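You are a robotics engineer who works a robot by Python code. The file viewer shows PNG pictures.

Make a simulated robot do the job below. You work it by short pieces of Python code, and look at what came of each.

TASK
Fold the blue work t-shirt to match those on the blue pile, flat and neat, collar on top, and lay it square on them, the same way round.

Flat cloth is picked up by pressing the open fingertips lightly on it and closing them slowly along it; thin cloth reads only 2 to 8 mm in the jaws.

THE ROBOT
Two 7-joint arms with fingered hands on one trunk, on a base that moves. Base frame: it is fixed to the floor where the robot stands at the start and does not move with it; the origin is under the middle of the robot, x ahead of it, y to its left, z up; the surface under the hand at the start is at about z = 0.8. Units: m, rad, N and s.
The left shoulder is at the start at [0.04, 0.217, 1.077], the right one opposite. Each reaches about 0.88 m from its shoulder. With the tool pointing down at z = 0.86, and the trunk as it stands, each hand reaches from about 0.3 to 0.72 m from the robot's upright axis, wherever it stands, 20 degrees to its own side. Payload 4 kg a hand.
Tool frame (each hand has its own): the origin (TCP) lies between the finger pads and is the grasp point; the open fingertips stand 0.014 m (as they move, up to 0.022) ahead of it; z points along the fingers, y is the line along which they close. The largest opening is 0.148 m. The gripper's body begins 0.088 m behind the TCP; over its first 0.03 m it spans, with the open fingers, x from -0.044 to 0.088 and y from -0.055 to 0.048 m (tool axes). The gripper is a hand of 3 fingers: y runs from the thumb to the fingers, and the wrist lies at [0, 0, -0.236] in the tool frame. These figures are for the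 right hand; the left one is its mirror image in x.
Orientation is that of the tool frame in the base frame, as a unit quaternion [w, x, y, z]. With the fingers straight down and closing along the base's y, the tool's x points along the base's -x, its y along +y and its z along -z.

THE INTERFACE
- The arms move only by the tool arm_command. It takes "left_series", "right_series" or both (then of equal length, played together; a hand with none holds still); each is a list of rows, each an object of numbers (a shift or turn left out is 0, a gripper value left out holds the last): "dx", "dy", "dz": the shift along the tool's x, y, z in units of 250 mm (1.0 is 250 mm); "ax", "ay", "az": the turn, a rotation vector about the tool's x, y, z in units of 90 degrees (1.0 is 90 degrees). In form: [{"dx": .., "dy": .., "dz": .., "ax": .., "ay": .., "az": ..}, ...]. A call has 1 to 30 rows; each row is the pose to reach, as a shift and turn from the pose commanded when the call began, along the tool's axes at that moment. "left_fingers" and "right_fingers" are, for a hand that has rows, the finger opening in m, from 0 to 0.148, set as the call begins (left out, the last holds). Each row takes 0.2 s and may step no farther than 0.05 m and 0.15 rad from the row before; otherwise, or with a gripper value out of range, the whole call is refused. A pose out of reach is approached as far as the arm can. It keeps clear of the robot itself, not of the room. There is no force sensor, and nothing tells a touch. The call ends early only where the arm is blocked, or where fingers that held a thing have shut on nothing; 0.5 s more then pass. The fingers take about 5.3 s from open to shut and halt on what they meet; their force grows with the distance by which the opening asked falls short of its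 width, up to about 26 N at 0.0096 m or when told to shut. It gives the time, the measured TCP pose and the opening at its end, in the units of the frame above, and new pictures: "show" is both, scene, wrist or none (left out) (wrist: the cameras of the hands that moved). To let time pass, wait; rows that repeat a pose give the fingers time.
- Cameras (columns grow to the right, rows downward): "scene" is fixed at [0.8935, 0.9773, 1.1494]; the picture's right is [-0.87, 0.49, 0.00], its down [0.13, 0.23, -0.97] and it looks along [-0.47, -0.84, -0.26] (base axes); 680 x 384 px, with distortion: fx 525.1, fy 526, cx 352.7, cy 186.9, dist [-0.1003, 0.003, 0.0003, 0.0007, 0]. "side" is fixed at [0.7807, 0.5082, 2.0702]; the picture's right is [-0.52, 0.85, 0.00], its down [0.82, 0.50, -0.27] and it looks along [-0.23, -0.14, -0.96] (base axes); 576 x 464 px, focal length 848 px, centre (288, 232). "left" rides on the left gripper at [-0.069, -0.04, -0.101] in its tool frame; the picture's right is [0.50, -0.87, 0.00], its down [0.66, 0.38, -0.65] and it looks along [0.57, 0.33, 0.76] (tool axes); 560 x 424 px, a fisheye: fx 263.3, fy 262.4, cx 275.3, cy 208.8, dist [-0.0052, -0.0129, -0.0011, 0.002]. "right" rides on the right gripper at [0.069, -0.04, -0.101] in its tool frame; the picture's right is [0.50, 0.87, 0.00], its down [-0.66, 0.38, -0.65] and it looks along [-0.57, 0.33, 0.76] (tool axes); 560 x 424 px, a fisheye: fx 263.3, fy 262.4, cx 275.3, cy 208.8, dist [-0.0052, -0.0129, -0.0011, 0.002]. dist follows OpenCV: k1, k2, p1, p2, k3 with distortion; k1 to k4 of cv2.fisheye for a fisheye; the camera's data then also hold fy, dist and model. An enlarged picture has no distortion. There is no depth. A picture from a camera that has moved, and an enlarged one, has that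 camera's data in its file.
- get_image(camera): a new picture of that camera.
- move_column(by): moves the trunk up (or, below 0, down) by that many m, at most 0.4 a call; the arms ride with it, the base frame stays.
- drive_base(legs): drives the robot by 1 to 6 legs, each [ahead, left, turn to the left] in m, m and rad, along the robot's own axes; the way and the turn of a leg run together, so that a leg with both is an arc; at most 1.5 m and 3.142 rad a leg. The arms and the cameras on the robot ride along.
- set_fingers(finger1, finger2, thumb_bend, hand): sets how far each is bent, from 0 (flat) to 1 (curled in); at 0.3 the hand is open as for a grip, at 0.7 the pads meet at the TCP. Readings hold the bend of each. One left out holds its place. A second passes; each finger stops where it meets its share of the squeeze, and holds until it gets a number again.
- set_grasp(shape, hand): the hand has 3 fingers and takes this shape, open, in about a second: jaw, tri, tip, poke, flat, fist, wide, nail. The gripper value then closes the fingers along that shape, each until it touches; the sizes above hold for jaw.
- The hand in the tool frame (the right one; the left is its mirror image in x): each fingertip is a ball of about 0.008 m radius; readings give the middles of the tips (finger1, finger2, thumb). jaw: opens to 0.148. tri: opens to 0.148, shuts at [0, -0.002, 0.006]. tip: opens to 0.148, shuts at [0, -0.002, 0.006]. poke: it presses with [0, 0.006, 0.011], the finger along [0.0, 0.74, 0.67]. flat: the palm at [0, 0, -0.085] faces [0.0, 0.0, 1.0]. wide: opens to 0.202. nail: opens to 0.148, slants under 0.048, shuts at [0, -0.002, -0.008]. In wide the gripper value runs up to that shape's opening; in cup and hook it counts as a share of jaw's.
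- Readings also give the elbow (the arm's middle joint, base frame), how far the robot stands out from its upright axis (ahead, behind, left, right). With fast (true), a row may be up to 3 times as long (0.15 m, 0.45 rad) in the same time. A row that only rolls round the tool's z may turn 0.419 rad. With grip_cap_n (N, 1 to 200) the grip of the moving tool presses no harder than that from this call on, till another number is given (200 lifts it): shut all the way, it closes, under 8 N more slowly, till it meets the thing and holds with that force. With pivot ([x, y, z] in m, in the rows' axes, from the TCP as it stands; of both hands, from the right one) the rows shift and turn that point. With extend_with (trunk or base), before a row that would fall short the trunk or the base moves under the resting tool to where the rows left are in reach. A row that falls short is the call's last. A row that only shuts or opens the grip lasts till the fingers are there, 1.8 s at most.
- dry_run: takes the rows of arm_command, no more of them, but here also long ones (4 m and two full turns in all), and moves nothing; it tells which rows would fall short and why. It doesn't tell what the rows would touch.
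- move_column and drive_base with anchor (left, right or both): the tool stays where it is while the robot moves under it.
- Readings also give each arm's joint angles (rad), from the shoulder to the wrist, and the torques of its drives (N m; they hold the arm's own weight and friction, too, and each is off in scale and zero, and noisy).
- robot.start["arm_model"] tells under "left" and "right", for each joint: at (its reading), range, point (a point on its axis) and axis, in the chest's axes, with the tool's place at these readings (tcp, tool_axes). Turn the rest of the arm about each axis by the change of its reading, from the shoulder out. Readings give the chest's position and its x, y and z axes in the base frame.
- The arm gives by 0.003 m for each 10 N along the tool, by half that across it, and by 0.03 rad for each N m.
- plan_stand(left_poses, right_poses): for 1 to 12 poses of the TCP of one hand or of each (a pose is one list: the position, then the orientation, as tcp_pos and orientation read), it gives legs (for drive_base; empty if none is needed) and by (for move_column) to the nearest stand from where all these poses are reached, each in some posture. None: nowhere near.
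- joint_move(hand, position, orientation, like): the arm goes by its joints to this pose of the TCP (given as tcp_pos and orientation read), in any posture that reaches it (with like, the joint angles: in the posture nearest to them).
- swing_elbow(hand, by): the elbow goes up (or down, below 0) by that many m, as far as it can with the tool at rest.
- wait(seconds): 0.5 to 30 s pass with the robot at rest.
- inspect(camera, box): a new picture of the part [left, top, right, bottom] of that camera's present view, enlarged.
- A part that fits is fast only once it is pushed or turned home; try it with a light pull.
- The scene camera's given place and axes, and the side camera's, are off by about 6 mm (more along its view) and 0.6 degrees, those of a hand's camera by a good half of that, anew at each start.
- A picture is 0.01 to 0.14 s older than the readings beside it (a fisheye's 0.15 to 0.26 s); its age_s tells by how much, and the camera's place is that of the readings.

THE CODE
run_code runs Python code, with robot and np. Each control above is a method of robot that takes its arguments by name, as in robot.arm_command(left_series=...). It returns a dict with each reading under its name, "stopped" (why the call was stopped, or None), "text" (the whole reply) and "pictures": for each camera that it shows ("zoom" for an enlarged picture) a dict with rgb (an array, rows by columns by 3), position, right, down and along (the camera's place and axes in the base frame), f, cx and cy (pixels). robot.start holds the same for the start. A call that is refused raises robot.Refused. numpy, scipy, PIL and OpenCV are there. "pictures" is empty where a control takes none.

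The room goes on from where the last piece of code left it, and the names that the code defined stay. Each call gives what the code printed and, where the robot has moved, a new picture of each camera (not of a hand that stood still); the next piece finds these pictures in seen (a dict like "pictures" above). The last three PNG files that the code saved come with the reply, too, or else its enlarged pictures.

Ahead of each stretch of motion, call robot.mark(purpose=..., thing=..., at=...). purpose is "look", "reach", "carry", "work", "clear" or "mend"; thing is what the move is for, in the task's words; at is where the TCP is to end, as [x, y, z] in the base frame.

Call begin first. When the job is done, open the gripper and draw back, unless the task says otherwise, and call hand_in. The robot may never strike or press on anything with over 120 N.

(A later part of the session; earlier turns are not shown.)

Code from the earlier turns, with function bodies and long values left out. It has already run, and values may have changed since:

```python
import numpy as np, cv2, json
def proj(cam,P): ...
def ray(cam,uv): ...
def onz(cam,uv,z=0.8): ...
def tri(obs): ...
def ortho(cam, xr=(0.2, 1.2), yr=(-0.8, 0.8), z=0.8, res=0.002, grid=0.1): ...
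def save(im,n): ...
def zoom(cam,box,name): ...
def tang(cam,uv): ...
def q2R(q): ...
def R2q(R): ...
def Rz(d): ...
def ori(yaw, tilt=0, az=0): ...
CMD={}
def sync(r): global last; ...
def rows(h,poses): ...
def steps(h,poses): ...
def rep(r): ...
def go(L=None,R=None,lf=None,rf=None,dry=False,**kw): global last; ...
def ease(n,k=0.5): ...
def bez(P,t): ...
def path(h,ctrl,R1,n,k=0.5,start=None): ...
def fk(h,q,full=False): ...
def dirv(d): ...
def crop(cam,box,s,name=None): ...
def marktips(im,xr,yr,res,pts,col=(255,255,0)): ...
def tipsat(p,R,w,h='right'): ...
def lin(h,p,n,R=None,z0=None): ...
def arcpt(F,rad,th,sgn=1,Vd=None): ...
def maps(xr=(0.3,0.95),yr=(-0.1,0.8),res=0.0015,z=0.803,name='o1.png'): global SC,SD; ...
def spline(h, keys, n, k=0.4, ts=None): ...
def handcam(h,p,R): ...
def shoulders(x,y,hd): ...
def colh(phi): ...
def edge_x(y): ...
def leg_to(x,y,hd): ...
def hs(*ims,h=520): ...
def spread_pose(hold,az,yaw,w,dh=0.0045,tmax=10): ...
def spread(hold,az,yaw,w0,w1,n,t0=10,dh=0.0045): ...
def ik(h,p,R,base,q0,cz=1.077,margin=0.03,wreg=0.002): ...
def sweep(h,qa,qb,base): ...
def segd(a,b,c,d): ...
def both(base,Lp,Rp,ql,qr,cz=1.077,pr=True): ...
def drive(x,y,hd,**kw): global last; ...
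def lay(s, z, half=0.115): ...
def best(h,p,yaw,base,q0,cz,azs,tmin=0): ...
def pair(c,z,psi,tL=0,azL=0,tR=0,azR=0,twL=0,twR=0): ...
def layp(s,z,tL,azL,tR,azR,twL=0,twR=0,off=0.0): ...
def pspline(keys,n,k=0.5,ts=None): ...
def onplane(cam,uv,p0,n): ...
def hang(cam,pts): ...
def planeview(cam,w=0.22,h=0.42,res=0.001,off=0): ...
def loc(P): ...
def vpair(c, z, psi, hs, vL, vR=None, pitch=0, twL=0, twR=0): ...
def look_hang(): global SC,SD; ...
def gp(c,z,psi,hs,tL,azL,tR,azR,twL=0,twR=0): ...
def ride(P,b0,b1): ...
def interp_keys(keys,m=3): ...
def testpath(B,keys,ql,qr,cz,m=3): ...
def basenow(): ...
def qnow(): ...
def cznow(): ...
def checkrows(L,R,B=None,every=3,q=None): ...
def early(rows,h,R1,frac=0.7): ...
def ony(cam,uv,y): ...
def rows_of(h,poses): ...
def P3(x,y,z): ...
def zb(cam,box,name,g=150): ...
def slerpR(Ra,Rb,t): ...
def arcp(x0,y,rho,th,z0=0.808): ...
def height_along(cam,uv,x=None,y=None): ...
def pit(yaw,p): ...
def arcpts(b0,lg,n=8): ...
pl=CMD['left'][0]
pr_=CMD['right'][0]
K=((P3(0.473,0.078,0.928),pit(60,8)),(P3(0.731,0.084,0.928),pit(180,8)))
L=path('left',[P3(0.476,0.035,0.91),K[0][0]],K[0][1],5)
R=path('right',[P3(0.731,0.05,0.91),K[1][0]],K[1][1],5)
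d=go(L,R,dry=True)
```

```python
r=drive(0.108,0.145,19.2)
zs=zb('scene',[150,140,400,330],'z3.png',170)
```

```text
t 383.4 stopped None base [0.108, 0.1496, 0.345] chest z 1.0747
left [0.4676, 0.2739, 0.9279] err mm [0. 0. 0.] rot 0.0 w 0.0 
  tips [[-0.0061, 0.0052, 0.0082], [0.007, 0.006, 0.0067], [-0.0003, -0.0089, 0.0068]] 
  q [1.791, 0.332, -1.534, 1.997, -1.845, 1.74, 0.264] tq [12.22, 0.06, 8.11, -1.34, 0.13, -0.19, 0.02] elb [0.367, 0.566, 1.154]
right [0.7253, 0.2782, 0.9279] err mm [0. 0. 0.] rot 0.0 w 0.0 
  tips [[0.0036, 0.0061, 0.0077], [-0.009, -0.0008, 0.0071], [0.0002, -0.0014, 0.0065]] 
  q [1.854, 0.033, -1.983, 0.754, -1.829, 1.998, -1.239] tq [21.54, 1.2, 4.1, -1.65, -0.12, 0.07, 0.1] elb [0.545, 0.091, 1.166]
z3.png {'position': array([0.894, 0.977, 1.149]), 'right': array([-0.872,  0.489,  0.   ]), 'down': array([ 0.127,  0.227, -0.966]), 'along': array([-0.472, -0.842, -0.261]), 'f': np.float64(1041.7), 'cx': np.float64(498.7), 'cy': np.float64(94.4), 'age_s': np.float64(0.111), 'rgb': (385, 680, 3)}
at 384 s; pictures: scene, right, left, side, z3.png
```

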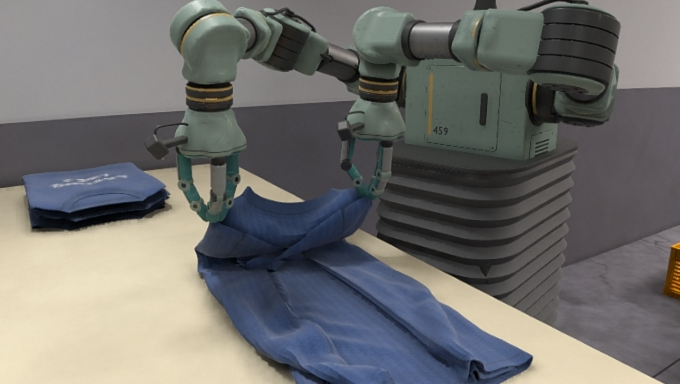

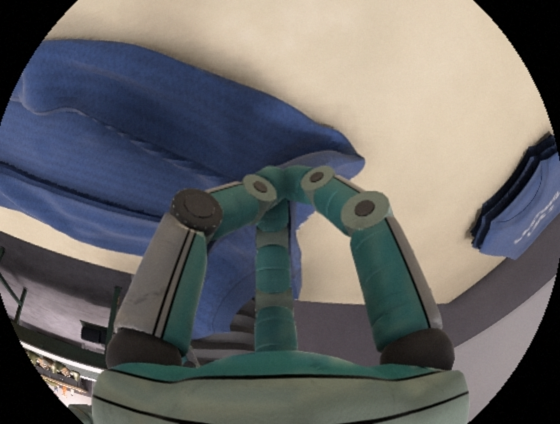

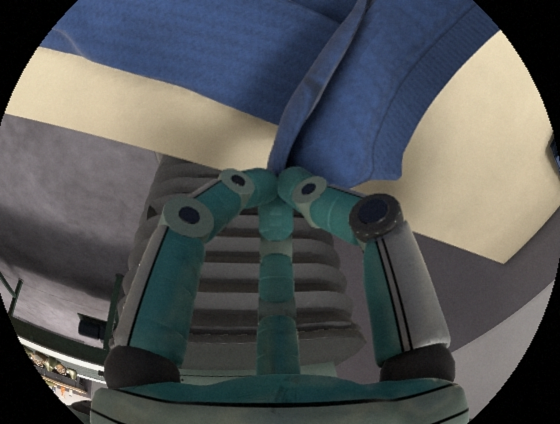

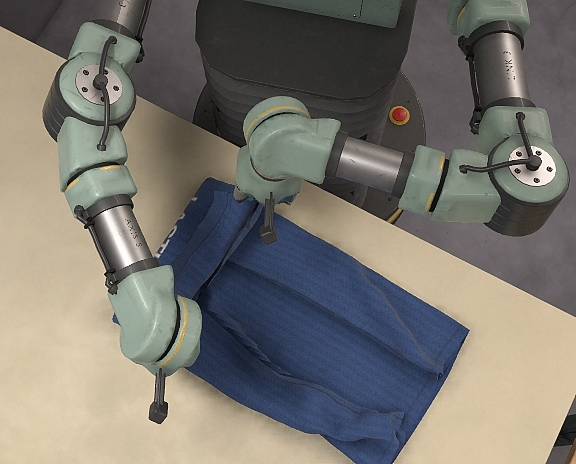

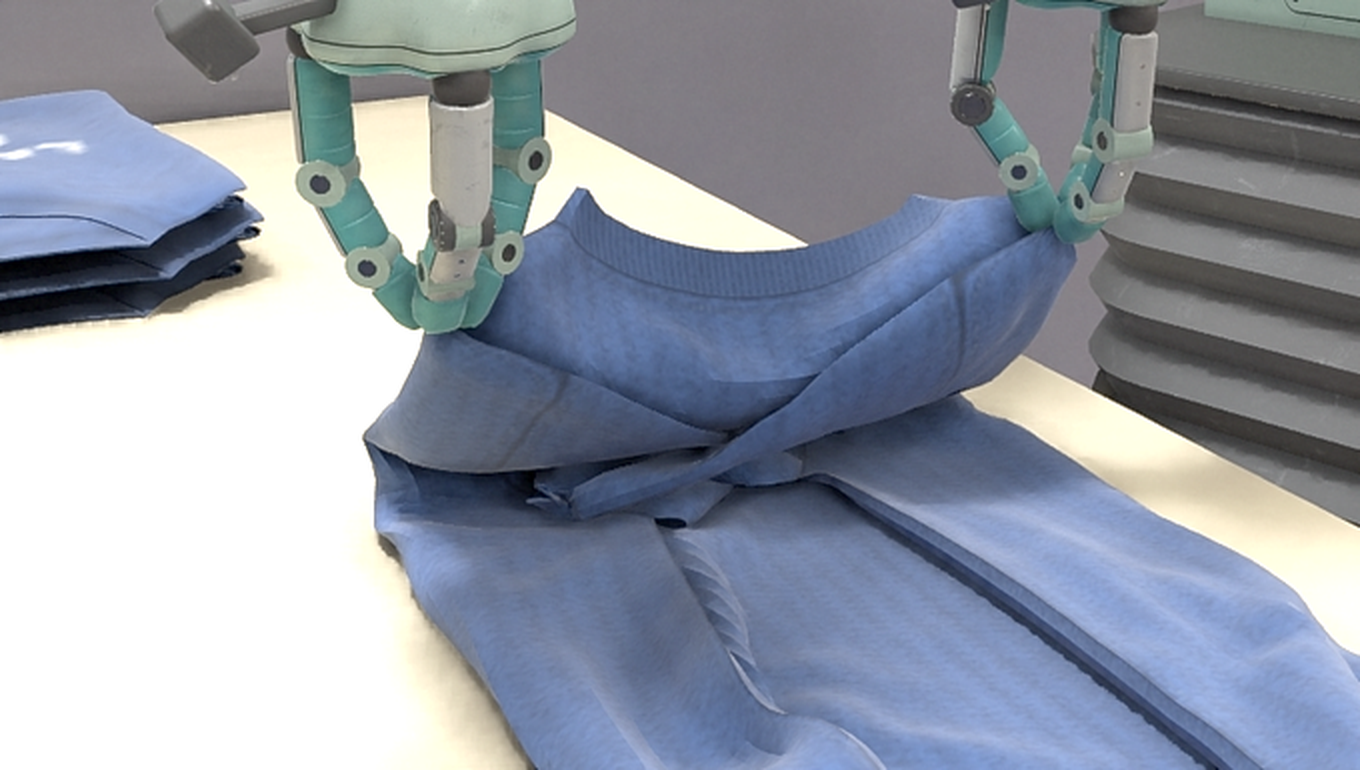

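```python
ql,qr=qnow(); b=basenow(); print(b)
PL,PR=CMD['left'],CMD['right']
for y in (0.2,0.25,0.3,0.335):
    ql,qr=both((0.104,y,19.5),PL,PR,ql,qr,cznow())
B=(0.104,0.335,19.5)
for p,yy in ((30,0.29),(45,0.295),(55,0.30),(65,0.30)):
    ql,qr=both(B,(P3(0.467,yy,0.92),pit(60,p)),(P3(0.725,yy-0.003,0.92),pit(180,p)),ql,qr,cznow())
print('end')
B=(0.096,0.655,19.5); print(edge_x(B[1])-colh(B[2]-3.2)-B[0], np.hypot(0.41-B[0],0.77-B[1]))
for p,yy,z in ((55,0.62,0.92),(60,0.635,0.88),(65,0.64,0.86),(70,0.64,0.86)):
    ql,qr=both(B,(P3(0.461,yy,z),pit(60,p)),(P3(0.719,yy-0.006,z),pit(180,p)),ql,qr,cznow())
    for h,yw,x in (('left',60,0.461),('right',180,0.719)):
        Rm=pit(yw,p); s=-1 if h=='left' else 1
        print('   ',h,'cam',(P3(x,yy,z)+Rm@np.array([s*0.108,-0.0625,-0.11])).round(3),'wrist',(P3(x,yy,z)+Rm@np.array([0,0,-0.236])).round(3))
```

```text
(0.108, 0.1496, np.float64(19.7670439320134))
L 0.0 0.0 [ 1.78  0.19 -1.53  1.92 -1.86  1.73  0.33] R 0.0 0.0 [ 1.87  0.18 -1.97  0.94 -1.84  1.96 -1.18] gap 0.202 elbR [0.56 0.09 1.17]
L 0.0 0.0 [ 1.78  0.06 -1.51  1.86 -1.87  1.73  0.4 ] R 0.0 0.0 [ 1.9   0.33 -1.97  1.13 -1.86  1.93 -1.14] gap 0.207 elbR [0.56 0.09 1.18]
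L 0.0 0.0 [ 1.78 -0.07 -1.51  1.77 -1.88  1.72  0.45] R 0.0 0.0 [ 1.93  0.46 -1.99  1.26 -1.87  1.91 -1.13] gap 0.206 elbR [0.56 0.09 1.18]
L 0.0 0.0 [ 1.79 -0.17 -1.5   1.69 -1.88  1.72  0.47] R 0.0 0.0 [ 1.95  0.55 -2.    1.33 -1.89  1.9  -1.15] gap 0.196 elbR [0.56 0.09 1.19]
L 0.0 0.0 [ 1.53  0.08 -1.37  1.9  -1.93  1.49  0.52] R 0.0 0.0 [ 1.95  0.25 -2.25  1.13 -1.97  2.11 -1.28] gap 0.206 elbR [0.56 0.19 1.19]
L 0.0 0.0 [ 1.34  0.21 -1.27  1.98 -1.9   1.32  0.48] R 0.0 0.0 [ 1.91  0.05 -2.46  0.94 -2.01  2.27 -1.45] gap 0.192 elbR [0.54 0.26 1.17]
L 0.0 0.0 [ 1.21  0.27 -1.19  2.   -1.85  1.21  0.4 ] R 0.0 0.0 [ 1.82 -0.07 -2.54  0.78 -2.21  2.48 -1.67] gap 0.178 elbR [0.54 0.3  1.14]
L 0.0 0.0 [ 1.06  0.31 -1.13  2.   -1.77  1.11  0.29] R 0.0 0.0 [ 1.7  -0.13 -2.54  0.61 -2.67  2.83 -2.07] gap 0.157 elbR [0.53 0.33 1.1 ]
end
0.030227925361504676 0.3343964712732477
L 0.0 0.0 [ 1.2   0.27 -1.19  1.99 -1.85  1.22  0.39] R 0.0 0.0 [ 1.76  0.01 -2.27  0.78 -2.69  2.76 -1.89] gap 0.182 elbR [0.54 0.6  1.12]
    left cam [0.569 0.746 0.932] wrist [0.461 0.813 1.055]
    right cam [0.827 0.746 0.932] wrist [0.719 0.813 1.055]
L 0.0 0.0 [ 1.06  0.34 -1.19  1.98 -1.81  1.13  0.24] R 0.0 0.0 [ 1.61 -0.13 -2.38  0.51 -2.71  2.75 -1.99] gap 0.16 elbR [0.52 0.65 1.07]
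    left cam [0.569 0.761 0.881] wrist [0.461 0.839 0.998]
    right cam [0.827 0.762 0.881] wrist [0.719 0.839 0.998]
L 0.0 0.0 [ 0.96  0.37 -1.17  1.94 -1.74  1.08  0.11] R 0.004 0.01 [ 1.46 -0.25 -2.51  0.19 -2.79  2.78 -2.19] gap 0.122 elbR [0.49 0.68 1.01]
    left cam [0.569 0.766 0.85 ] wrist [0.461 0.854 0.96 ]
    right cam [0.827 0.766 0.85 ] wrist [0.719 0.854 0.96 ]
L 0.0 0.0 [ 0.89  0.37 -1.12  1.92 -1.67  1.05  0.01] R 0.009 0.04 [ 1.48 -0.23 -2.54  0.32 -2.83  2.83 -2.16] gap 0.138 elbR [0.5  0.67 1.02]
    left cam [0.569 0.765 0.839] wrist [0.461 0.862 0.941]
    right cam [0.827 0.765 0.839] wrist [0.719 0.862 0.941]
at 384 s; pictures: none, as the robot has not moved
```

```python
r=drive(0.104,0.335,19.5,anchor='both')
print(np.linalg.norm(CMD['left'][0]-CMD['right'][0]))
if not r['stopped']:
    L=lin('left',P3(0.467,0.305,0.925),7,pit(60,47)); R=lin('right',P3(0.725,0.302,0.925),7,pit(180,47))
    L=path('left',[L[-1][0]],L[-1][1],8); R=path('right',[R[-1][0]],R[-1][1],8)
    checkrows(L,R); d=go(L,R,dry=True)
    if 'every row is in reach' in d['text']: r=go(L,R)
zs=zb('scene',[150,140,430,340],'z3.png',170)
```

```text
t 390.2 stopped None base [0.1053, 0.333, 0.334] chest z 1.0747
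left [0.468, 0.2707, 0.9274] err mm [0. 0. 0.] rot 0.0 w 0.0 
  tips [[-0.0061, 0.0052, 0.0082], [0.007, 0.006, 0.0067], [-0.0003, -0.0089, 0.0068]] 
  q [1.799, -0.164, -1.506, 1.707, -1.869, 1.716, 0.482] tq [11.05, 2.17, 7.7, -1.21, 0.0, -0.11, 0.08] elb [0.424, 0.58, 1.158]
right [0.7253, 0.2743, 0.9274] err mm [0. 0. 0.] rot 0.0 w 0.0 
  tips [[0.0036, 0.0061, 0.0077], [-0.009, -0.0008, 0.0071], [0.0002, -0.0014, 0.0065]] 
  q [1.97, 0.552, -2.009, 1.353, -1.873, 1.894, -1.127] tq [18.89, -3.28, 6.0, -1.02, 0.03, 0.21, 0.11] elb [0.554, 0.084, 1.19]
0.25732518337698695
L 0.0 0.0 [ 1.65 -0.   -1.42  1.84 -1.9   1.57  0.52] R 0.0 0.0 [ 1.97  0.35 -2.16  1.21 -1.92  2.03 -1.22] gap 0.205 elbR [0.56 0.15 1.2 ]
L 0.0 0.0 [ 1.44  0.19 -1.31  1.97 -1.89  1.38  0.5 ] R 0.0 0.0 [ 1.94  0.09 -2.38  0.98 -1.98  2.22 -1.4 ] gap 0.195 elbR [0.55 0.24 1.19]
L 0.0 0.0 [ 1.33  0.26 -1.25  2.   -1.87  1.29  0.46] R 0.0 0.0 [ 1.89 -0.03 -2.51  0.86 -2.    2.31 -1.53] gap 0.185 elbR [0.54 0.28 1.17]
[('left', (np.float64(0.0053), 0.105)), ('right', (np.float64(0.0043), 0.105))]
every row is in reach
left fingertips at the last pose, as now bent (base frame): [[0.465, 0.306, 0.914], [0.458, 0.3, 0.923], [0.473, 0.299, 0.923]]
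right fingertips at the last pose, as now bent (base frame): [[0.729, 0.294, 0.925], [0.716, 0.299, 0.921], [0.725, 0.301, 0.92]]
t 392.7 stopped None base [0.1053, 0.3329, 0.334] chest z 1.0746
left [0.4667, 0.3067, 0.9254] err mm [-0.3  1.7  0.4] rot 0.004 w 0.0 
  tips [[-0.006, 0.0055, 0.007], [0.007, 0.006, 0.0067], [-0.0003, -0.0089, 0.0068]] 
  q [1.337, 0.262, -1.25, 2.021, -1.866, 1.286, 0.473] tq [12.38, -0.05, 7.66, 1.34, 0.3, -0.46, -0.04] elb [0.379, 0.731, 1.001]
right [0.7253, 0.3036, 0.9256] err mm [0.3 1.6 0.6] rot 0.005 w 0.0 
  tips [[0.0036, 0.0061, 0.0077], [-0.0091, 0.0009, 0.0073], [0.0002, -0.0014, 0.0065]] 
  q [1.887, 0.003, -2.424, 0.88, -2.128, 2.389, -1.546] tq [20.26, 0.08, 2.48, -3.29, -0.3, 0.11, 0.01] elb [0.54, 0.276, 1.167]
z3.png {'position': array([0.894, 0.977, 1.149]), 'right': array([-0.872,  0.489,  0.   ]), 'down': array([ 0.127,  0.227, -0.966]), 'along': array([-0.472, -0.842, -0.261]), 'f': np.float64(988.8), 'cx': np.float64(462.3), 'cy': np.float64(89.7), 'age_s': np.float64(0.114), 'rgb': (385, 680, 3)}
at 393 s; pictures: scene, right, left, side, z3.png
```

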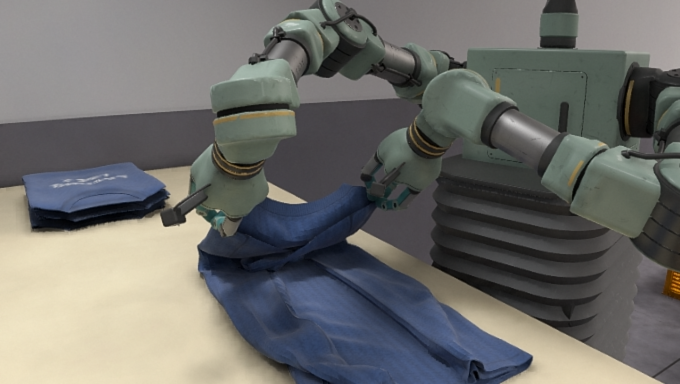

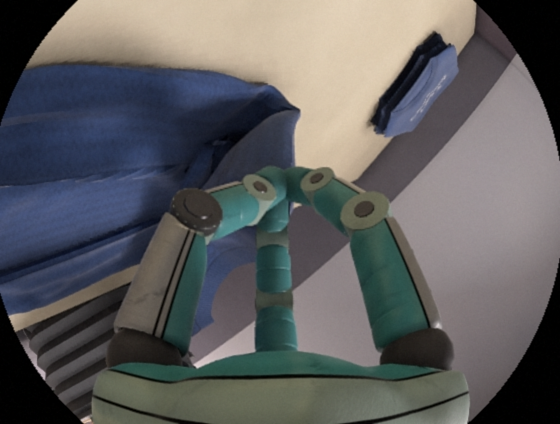

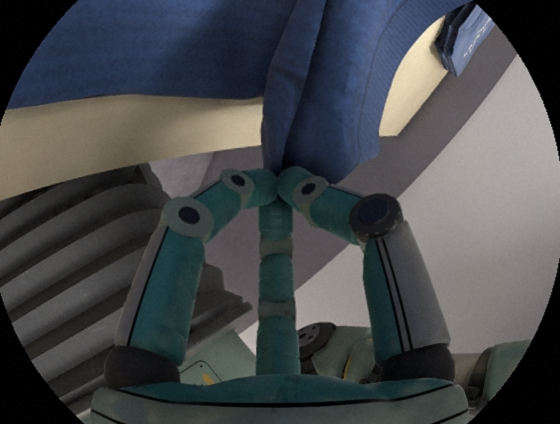

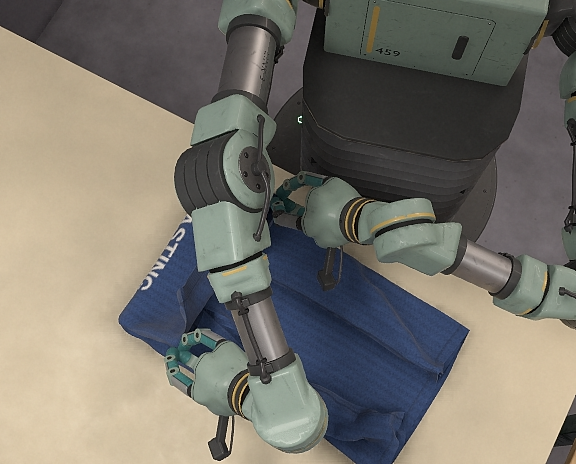

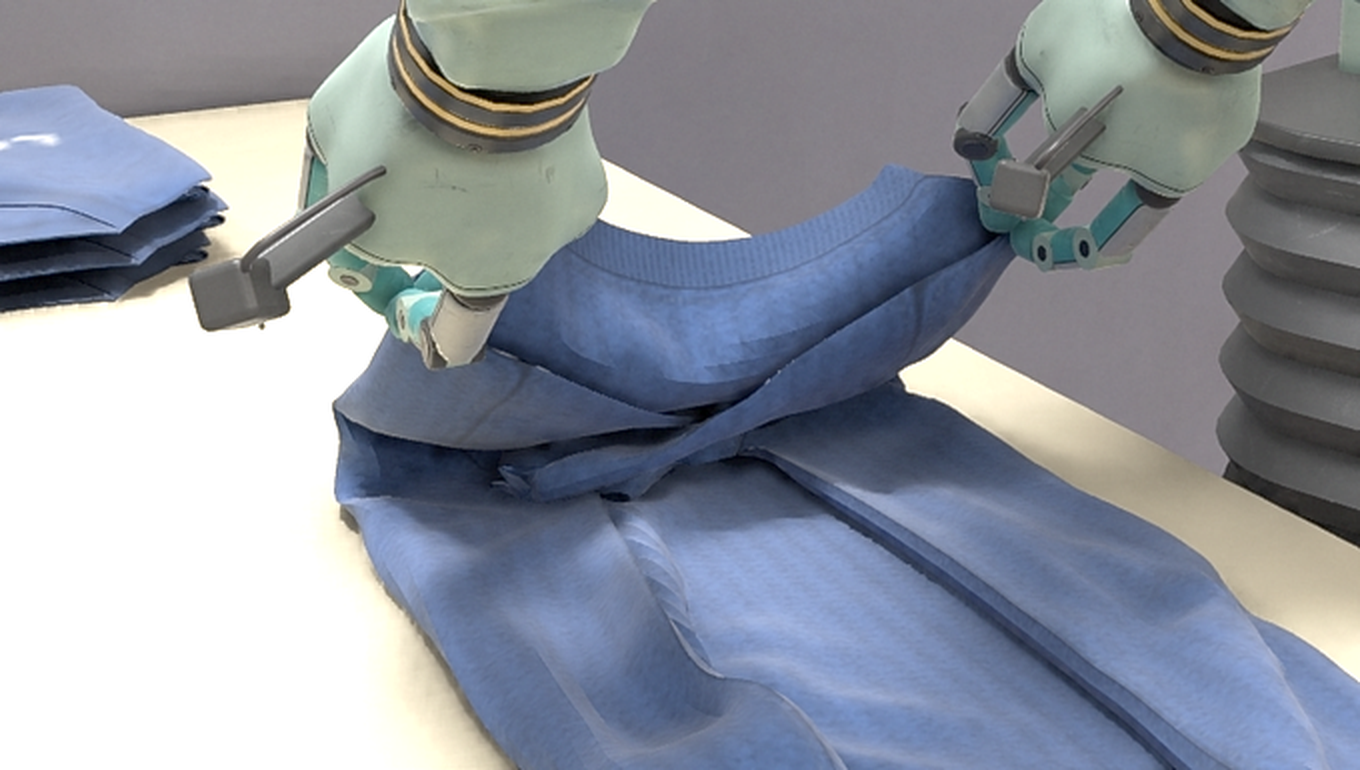

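```python
r=drive(0.100,0.545,19.0)
zs=zb('scene',[150,140,560,384],'z3.png',170)
maps((0.35,0.9),(0.1,0.8),0.001,0.81,'o1.png')
```

```text
t 397.1 stopped None base [0.0967, 0.5462, 0.33] chest z 1.0745
left [0.4587, 0.5214, 0.9251] err mm [0. 0. 0.] rot 0.0 w 0.0 
  tips [[-0.006, 0.0055, 0.007], [0.007, 0.006, 0.0067], [-0.0003, -0.0089, 0.0068]] 
  q [1.337, 0.264, -1.25, 2.019, -1.866, 1.286, 0.473] tq [12.68, -0.1, 7.56, 1.24, 0.18, -0.44, 0.06] elb [0.372, 0.944, 1.001]
right [0.717, 0.5178, 0.9252] err mm [0. 0. 0.] rot 0.0 w 0.0 
  tips [[0.0036, 0.0061, 0.0077], [-0.0091, 0.0009, 0.0073], [0.0002, -0.0014, 0.0065]] 
  q [1.887, 0.002, -2.424, 0.88, -2.128, 2.389, -1.545] tq [21.33, 0.88, 2.78, -2.76, -0.34, 0.06, 0.12] elb [0.531, 0.49, 1.167]
z3.png {'position': array([0.894, 0.977, 1.149]), 'right': array([-0.872,  0.489,  0.   ]), 'down': array([ 0.127,  0.227, -0.966]), 'along': array([-0.472, -0.842, -0.261]), 'f': np.float64(806.4), 'cx': np.float64(336.5), 'cy': np.float64(73.1), 'age_s': np.float64(0.112), 'rgb': (385, 680, 3)}
at 398 s; pictures: scene, right, left, side, z3.png, o1.png
```

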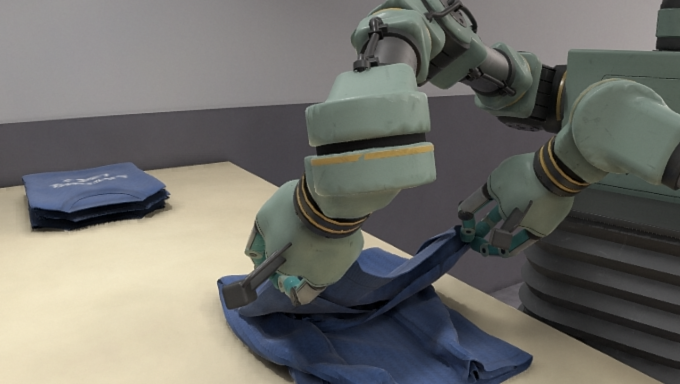

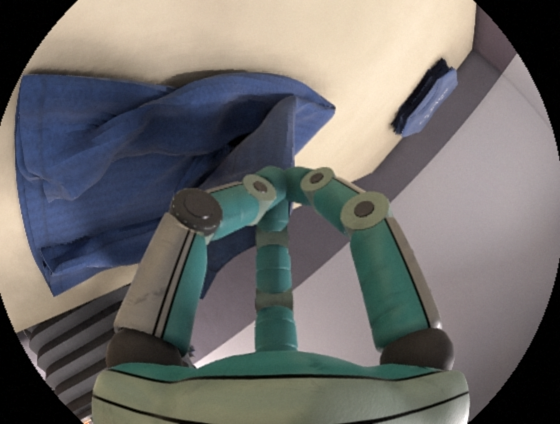

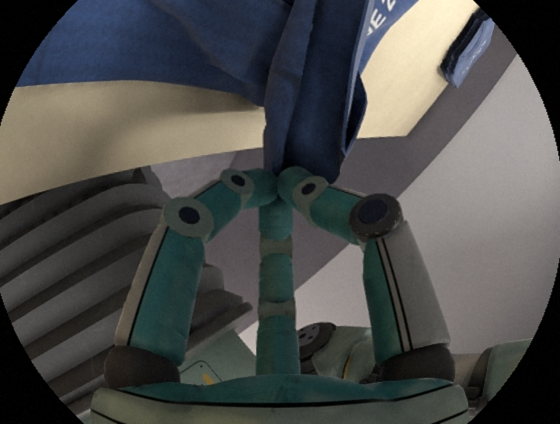

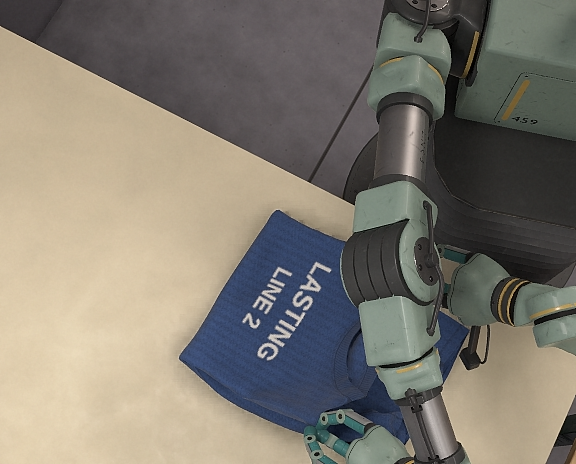

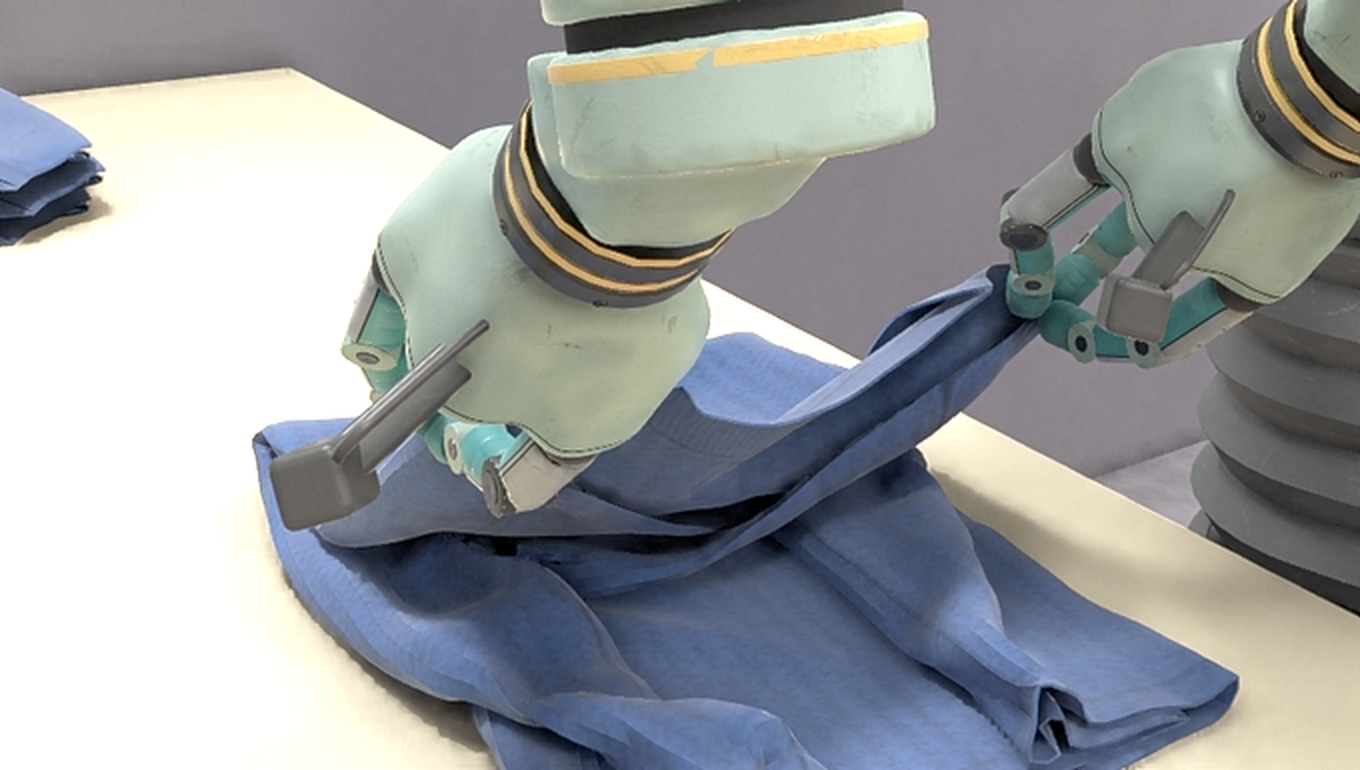

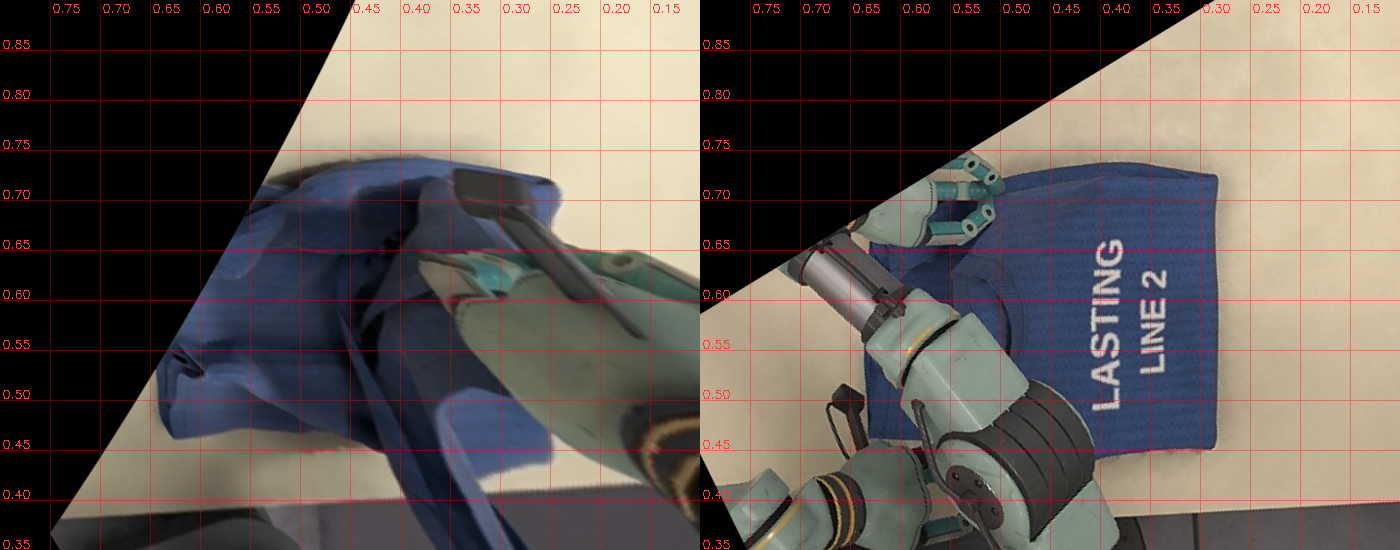

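```python
zr=zb('right',[0,40,350,310],'z1.png',130)
zl=zb('left',[20,0,420,200],'z2.png',110)
zs=zb('scene',[200,250,400,384],'z3.png',140)
```

```text
z1.png {'position': array([0.786, 0.616, 0.965]), 'right': array([ 0.498, -0.591,  0.635]), 'down': array([-0.652,  0.228,  0.723]), 'along': array([-0.572, -0.774, -0.272]), 'f': np.float64(130.6), 'cx': np.float64(279.8), 'cy': np.float64(279.8), 'age_s': np.float64(0.195), 'rgb': (560, 560, 3)}
z2.png {'position': array([0.528, 0.621, 0.964]), 'right': array([ 0.5  , -0.588,  0.636]), 'down': array([-0.653,  0.226,  0.723]), 'along': array([-0.569, -0.777, -0.27 ]), 'f': np.float64(186.8), 'cx': np.float64(400.5), 'cy': np.float64(400.5), 'age_s': np.float64(0.198), 'rgb': (560, 560, 3)}
z3.png {'position': array([0.894, 0.977, 1.149]), 'right': array([-0.872,  0.489,  0.   ]), 'down': array([ 0.127,  0.227, -0.966]), 'along': array([-0.472, -0.842, -0.261]), 'f': np.float64(1459.8), 'cx': np.float64(490.7), 'cy': np.float64(-175.5), 'age_s': np.float64(0.12), 'rgb': (385, 680, 3)}
at 398 s; pictures: z1.png, z2.png, z3.png
```

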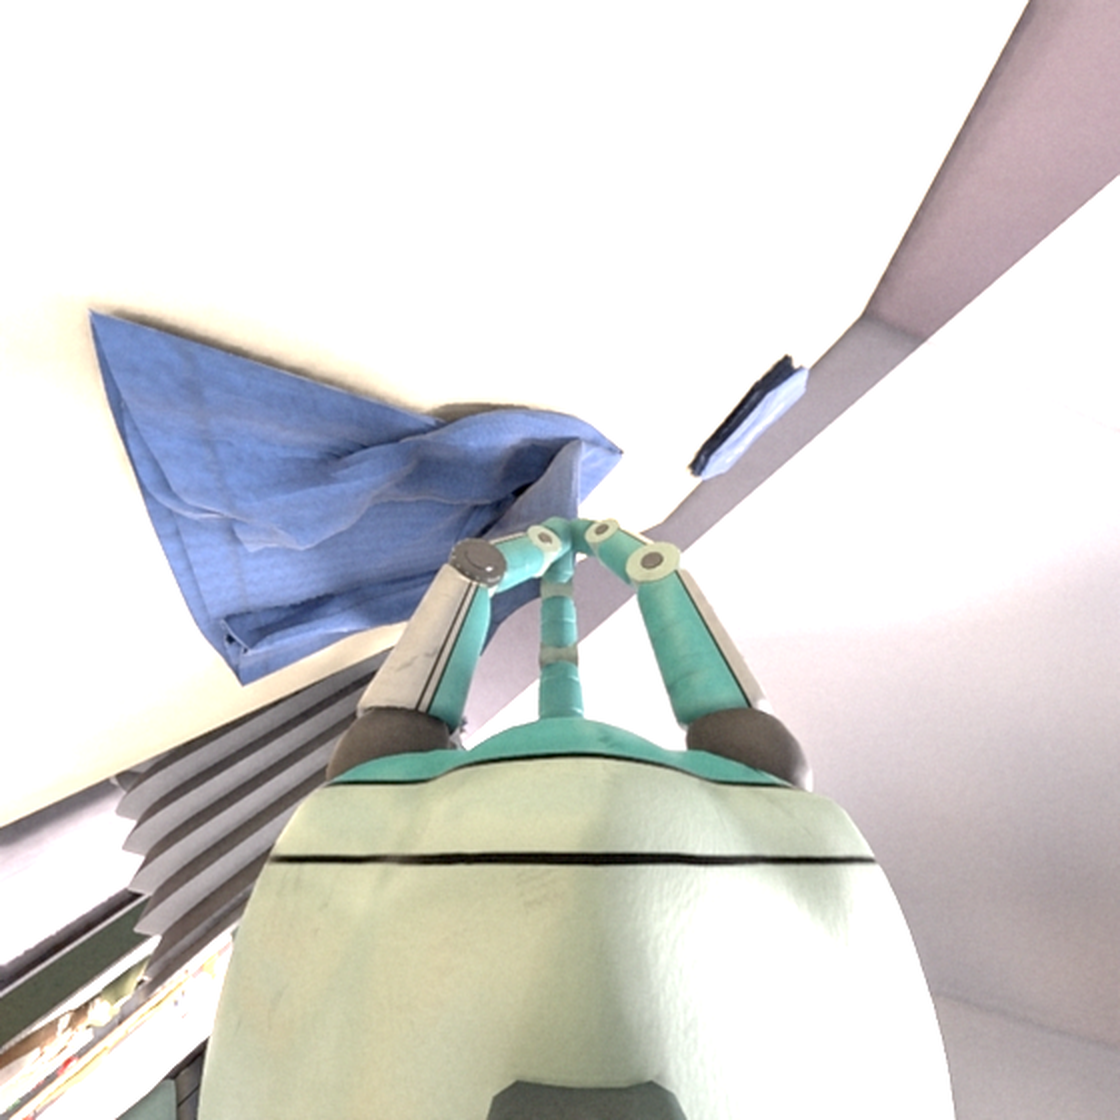

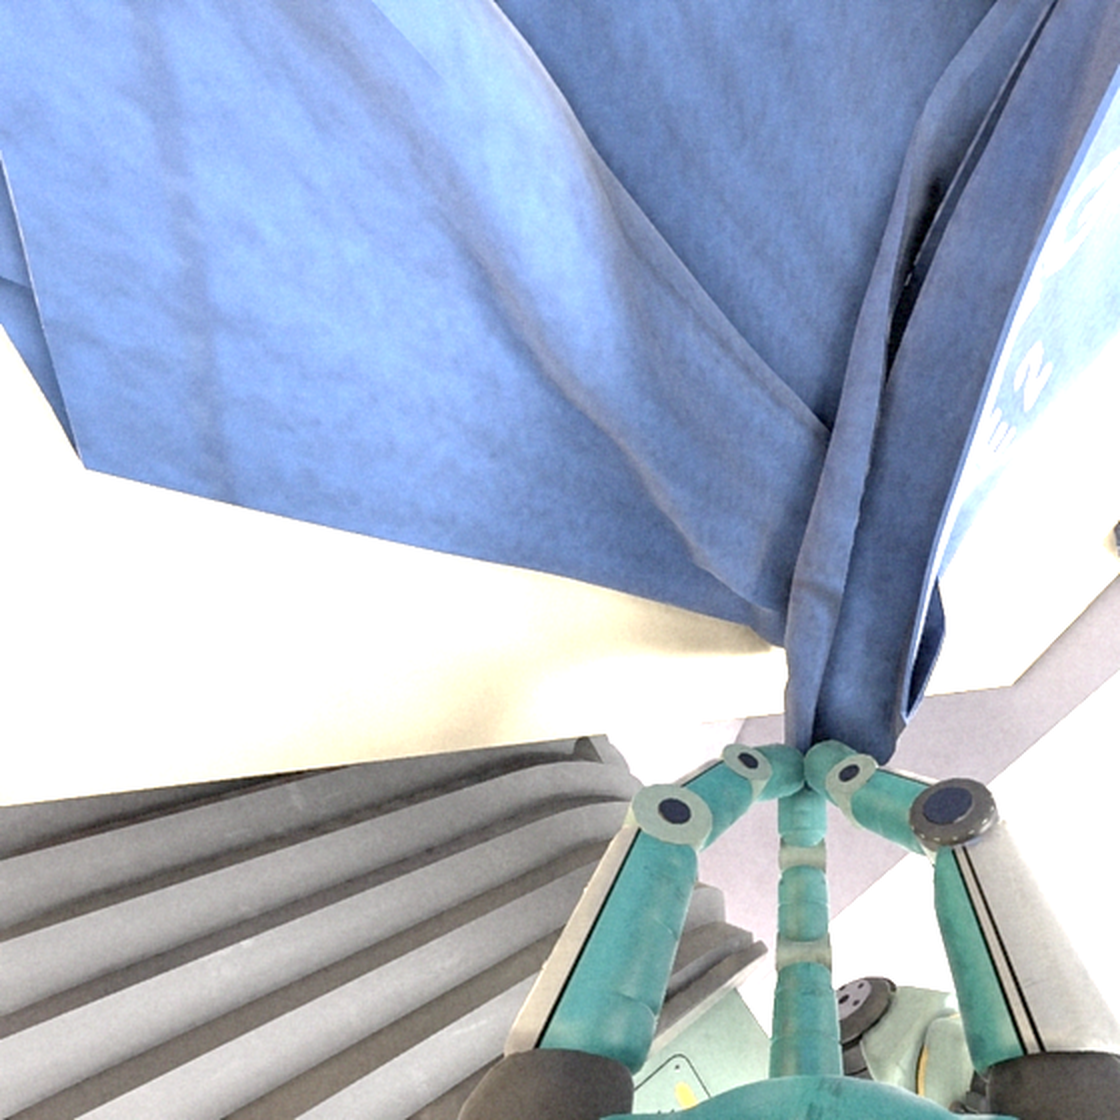

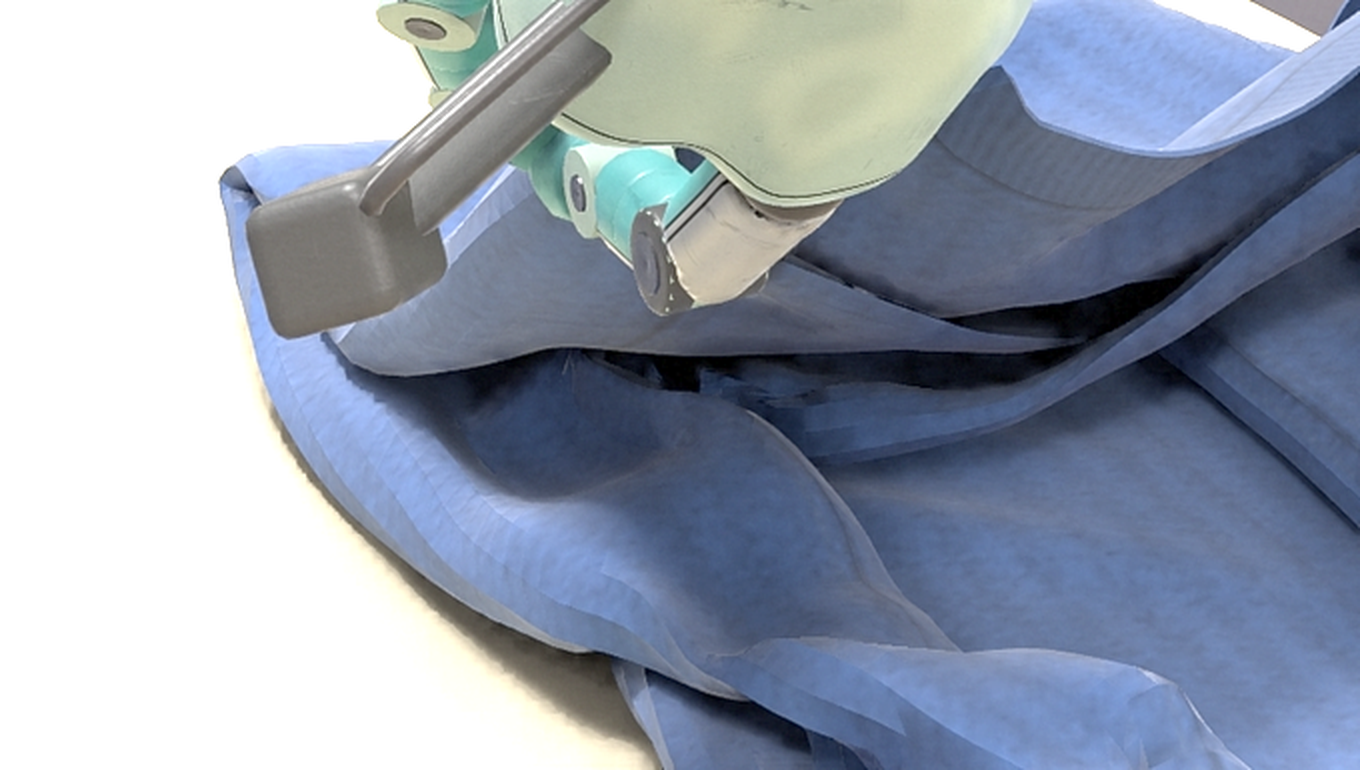

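```python
L=path('left',[P3(0.459,0.518,0.972)],pit(60,43),4); R=path('right',[P3(0.717,0.514,0.972)],pit(180,43),4)
checkrows(L,R); d=go(L,R,dry=True)
if 'every row is in reach' in d['text']:
    r=go(L,R)
    r=drive(0.099,0.603,18.9)
zs=zb('scene',[150,140,560,384],'z3.png',170)
maps((0.35,0.9),(0.1,0.8),0.001,0.83,'o1.png')
```

```text
L 0.0 0.0 [ 1.44  0.23 -1.22  1.98 -1.82  1.36  0.49] R 0.0 0.0 [ 1.95  0.02 -2.41  0.87 -2.1   2.4  -1.61] gap 0.181 elbR [0.53 0.48 1.19]
L 0.0 0.0 [ 1.47  0.22 -1.22  1.97 -1.81  1.38  0.49] R 0.0 0.0 [ 1.97  0.02 -2.41  0.87 -2.1   2.41 -1.62] gap 0.179 elbR [0.53 0.48 1.2 ]
[('left', (np.float64(0.014), 0.022)), ('right', (np.float64(0.0139), 0.022))]
every row is in reach
left fingertips at the last pose, as now bent (base frame): [[0.457, 0.518, 0.961], [0.45, 0.51, 0.969], [0.466, 0.509, 0.969]]
right fingertips at the last pose, as now bent (base frame): [[0.721, 0.504, 0.971], [0.708, 0.508, 0.968], [0.717, 0.511, 0.967]]
t 400.5 stopped None base [0.0967, 0.5462, 0.33] chest z 1.0746
left [0.4588, 0.5166, 0.9719] err mm [-0.2 -1.4 -0.1] rot 0.004 w 0.0 
  tips [[-0.006, 0.0055, 0.007], [0.007, 0.006, 0.0067], [-0.0003, -0.0089, 0.0068]] 
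  q [1.478, 0.211, -1.216, 1.984, -1.813, 1.382, 0.51] tq [11.97, 0.34, 7.45, -0.2, 0.18, -0.38, -0.01] elb [0.387, 0.93, 1.052]
right [0.7175, 0.5135, 0.973] err mm [ 0.5 -0.5  1. ] rot 0.008 w 0.0 
  tips [[0.0036, 0.0061, 0.0077], [-0.0091, 0.0009, 0.0073], [0.0002, -0.0014, 0.0065]] 
  q [1.993, 0.042, -2.405, 0.92, -2.086, 2.398, -1.585] tq [19.9, 0.17, 2.69, -3.35, -0.27, 0.16, 0.04] elb [0.525, 0.472, 1.205]
t 402.4 stopped None base [0.0973, 0.6051, 0.33] chest z 1.0746
left [0.4611, 0.5723, 0.9719] err mm [0. 0. 0.] rot 0.0 w 0.0 
  tips [[-0.006, 0.0055, 0.007], [0.007, 0.006, 0.0067], [-0.0003, -0.0089, 0.0068]] 
  q [1.478, 0.211, -1.216, 1.986, -1.813, 1.382, 0.51] tq [12.67, -0.47, 7.91, -0.75, 0.24, -0.36, -0.05] elb [0.39, 0.986, 1.052]
right [0.7197, 0.5684, 0.9729] err mm [0. 0. 0.] rot 0.0 w 0.0 
  tips [[0.0045, 0.0065, 0.0076], [-0.0091, 0.0009, 0.0073], [0.0002, -0.0014, 0.0065]] 
  q [1.997, 0.047, -2.403, 0.929, -2.086, 2.393, -1.587] tq [19.66, -0.03, 2.77, -2.99, -0.28, 0.01, -0.01] elb [0.528, 0.527, 1.206]
z3.png {'position': array([0.894, 0.977, 1.149]), 'right': array([-0.872,  0.489,  0.   ]), 'down': array([ 0.127,  0.227, -0.966]), 'along': array([-0.472, -0.842, -0.261]), 'f': np.float64(806.4), 'cx': np.float64(336.5), 'cy': np.float64(73.1), 'age_s': np.float64(0.126), 'rgb': (385, 680, 3)}
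at 403 s; pictures: scene, right, left, side, z3.png, o1.png
```

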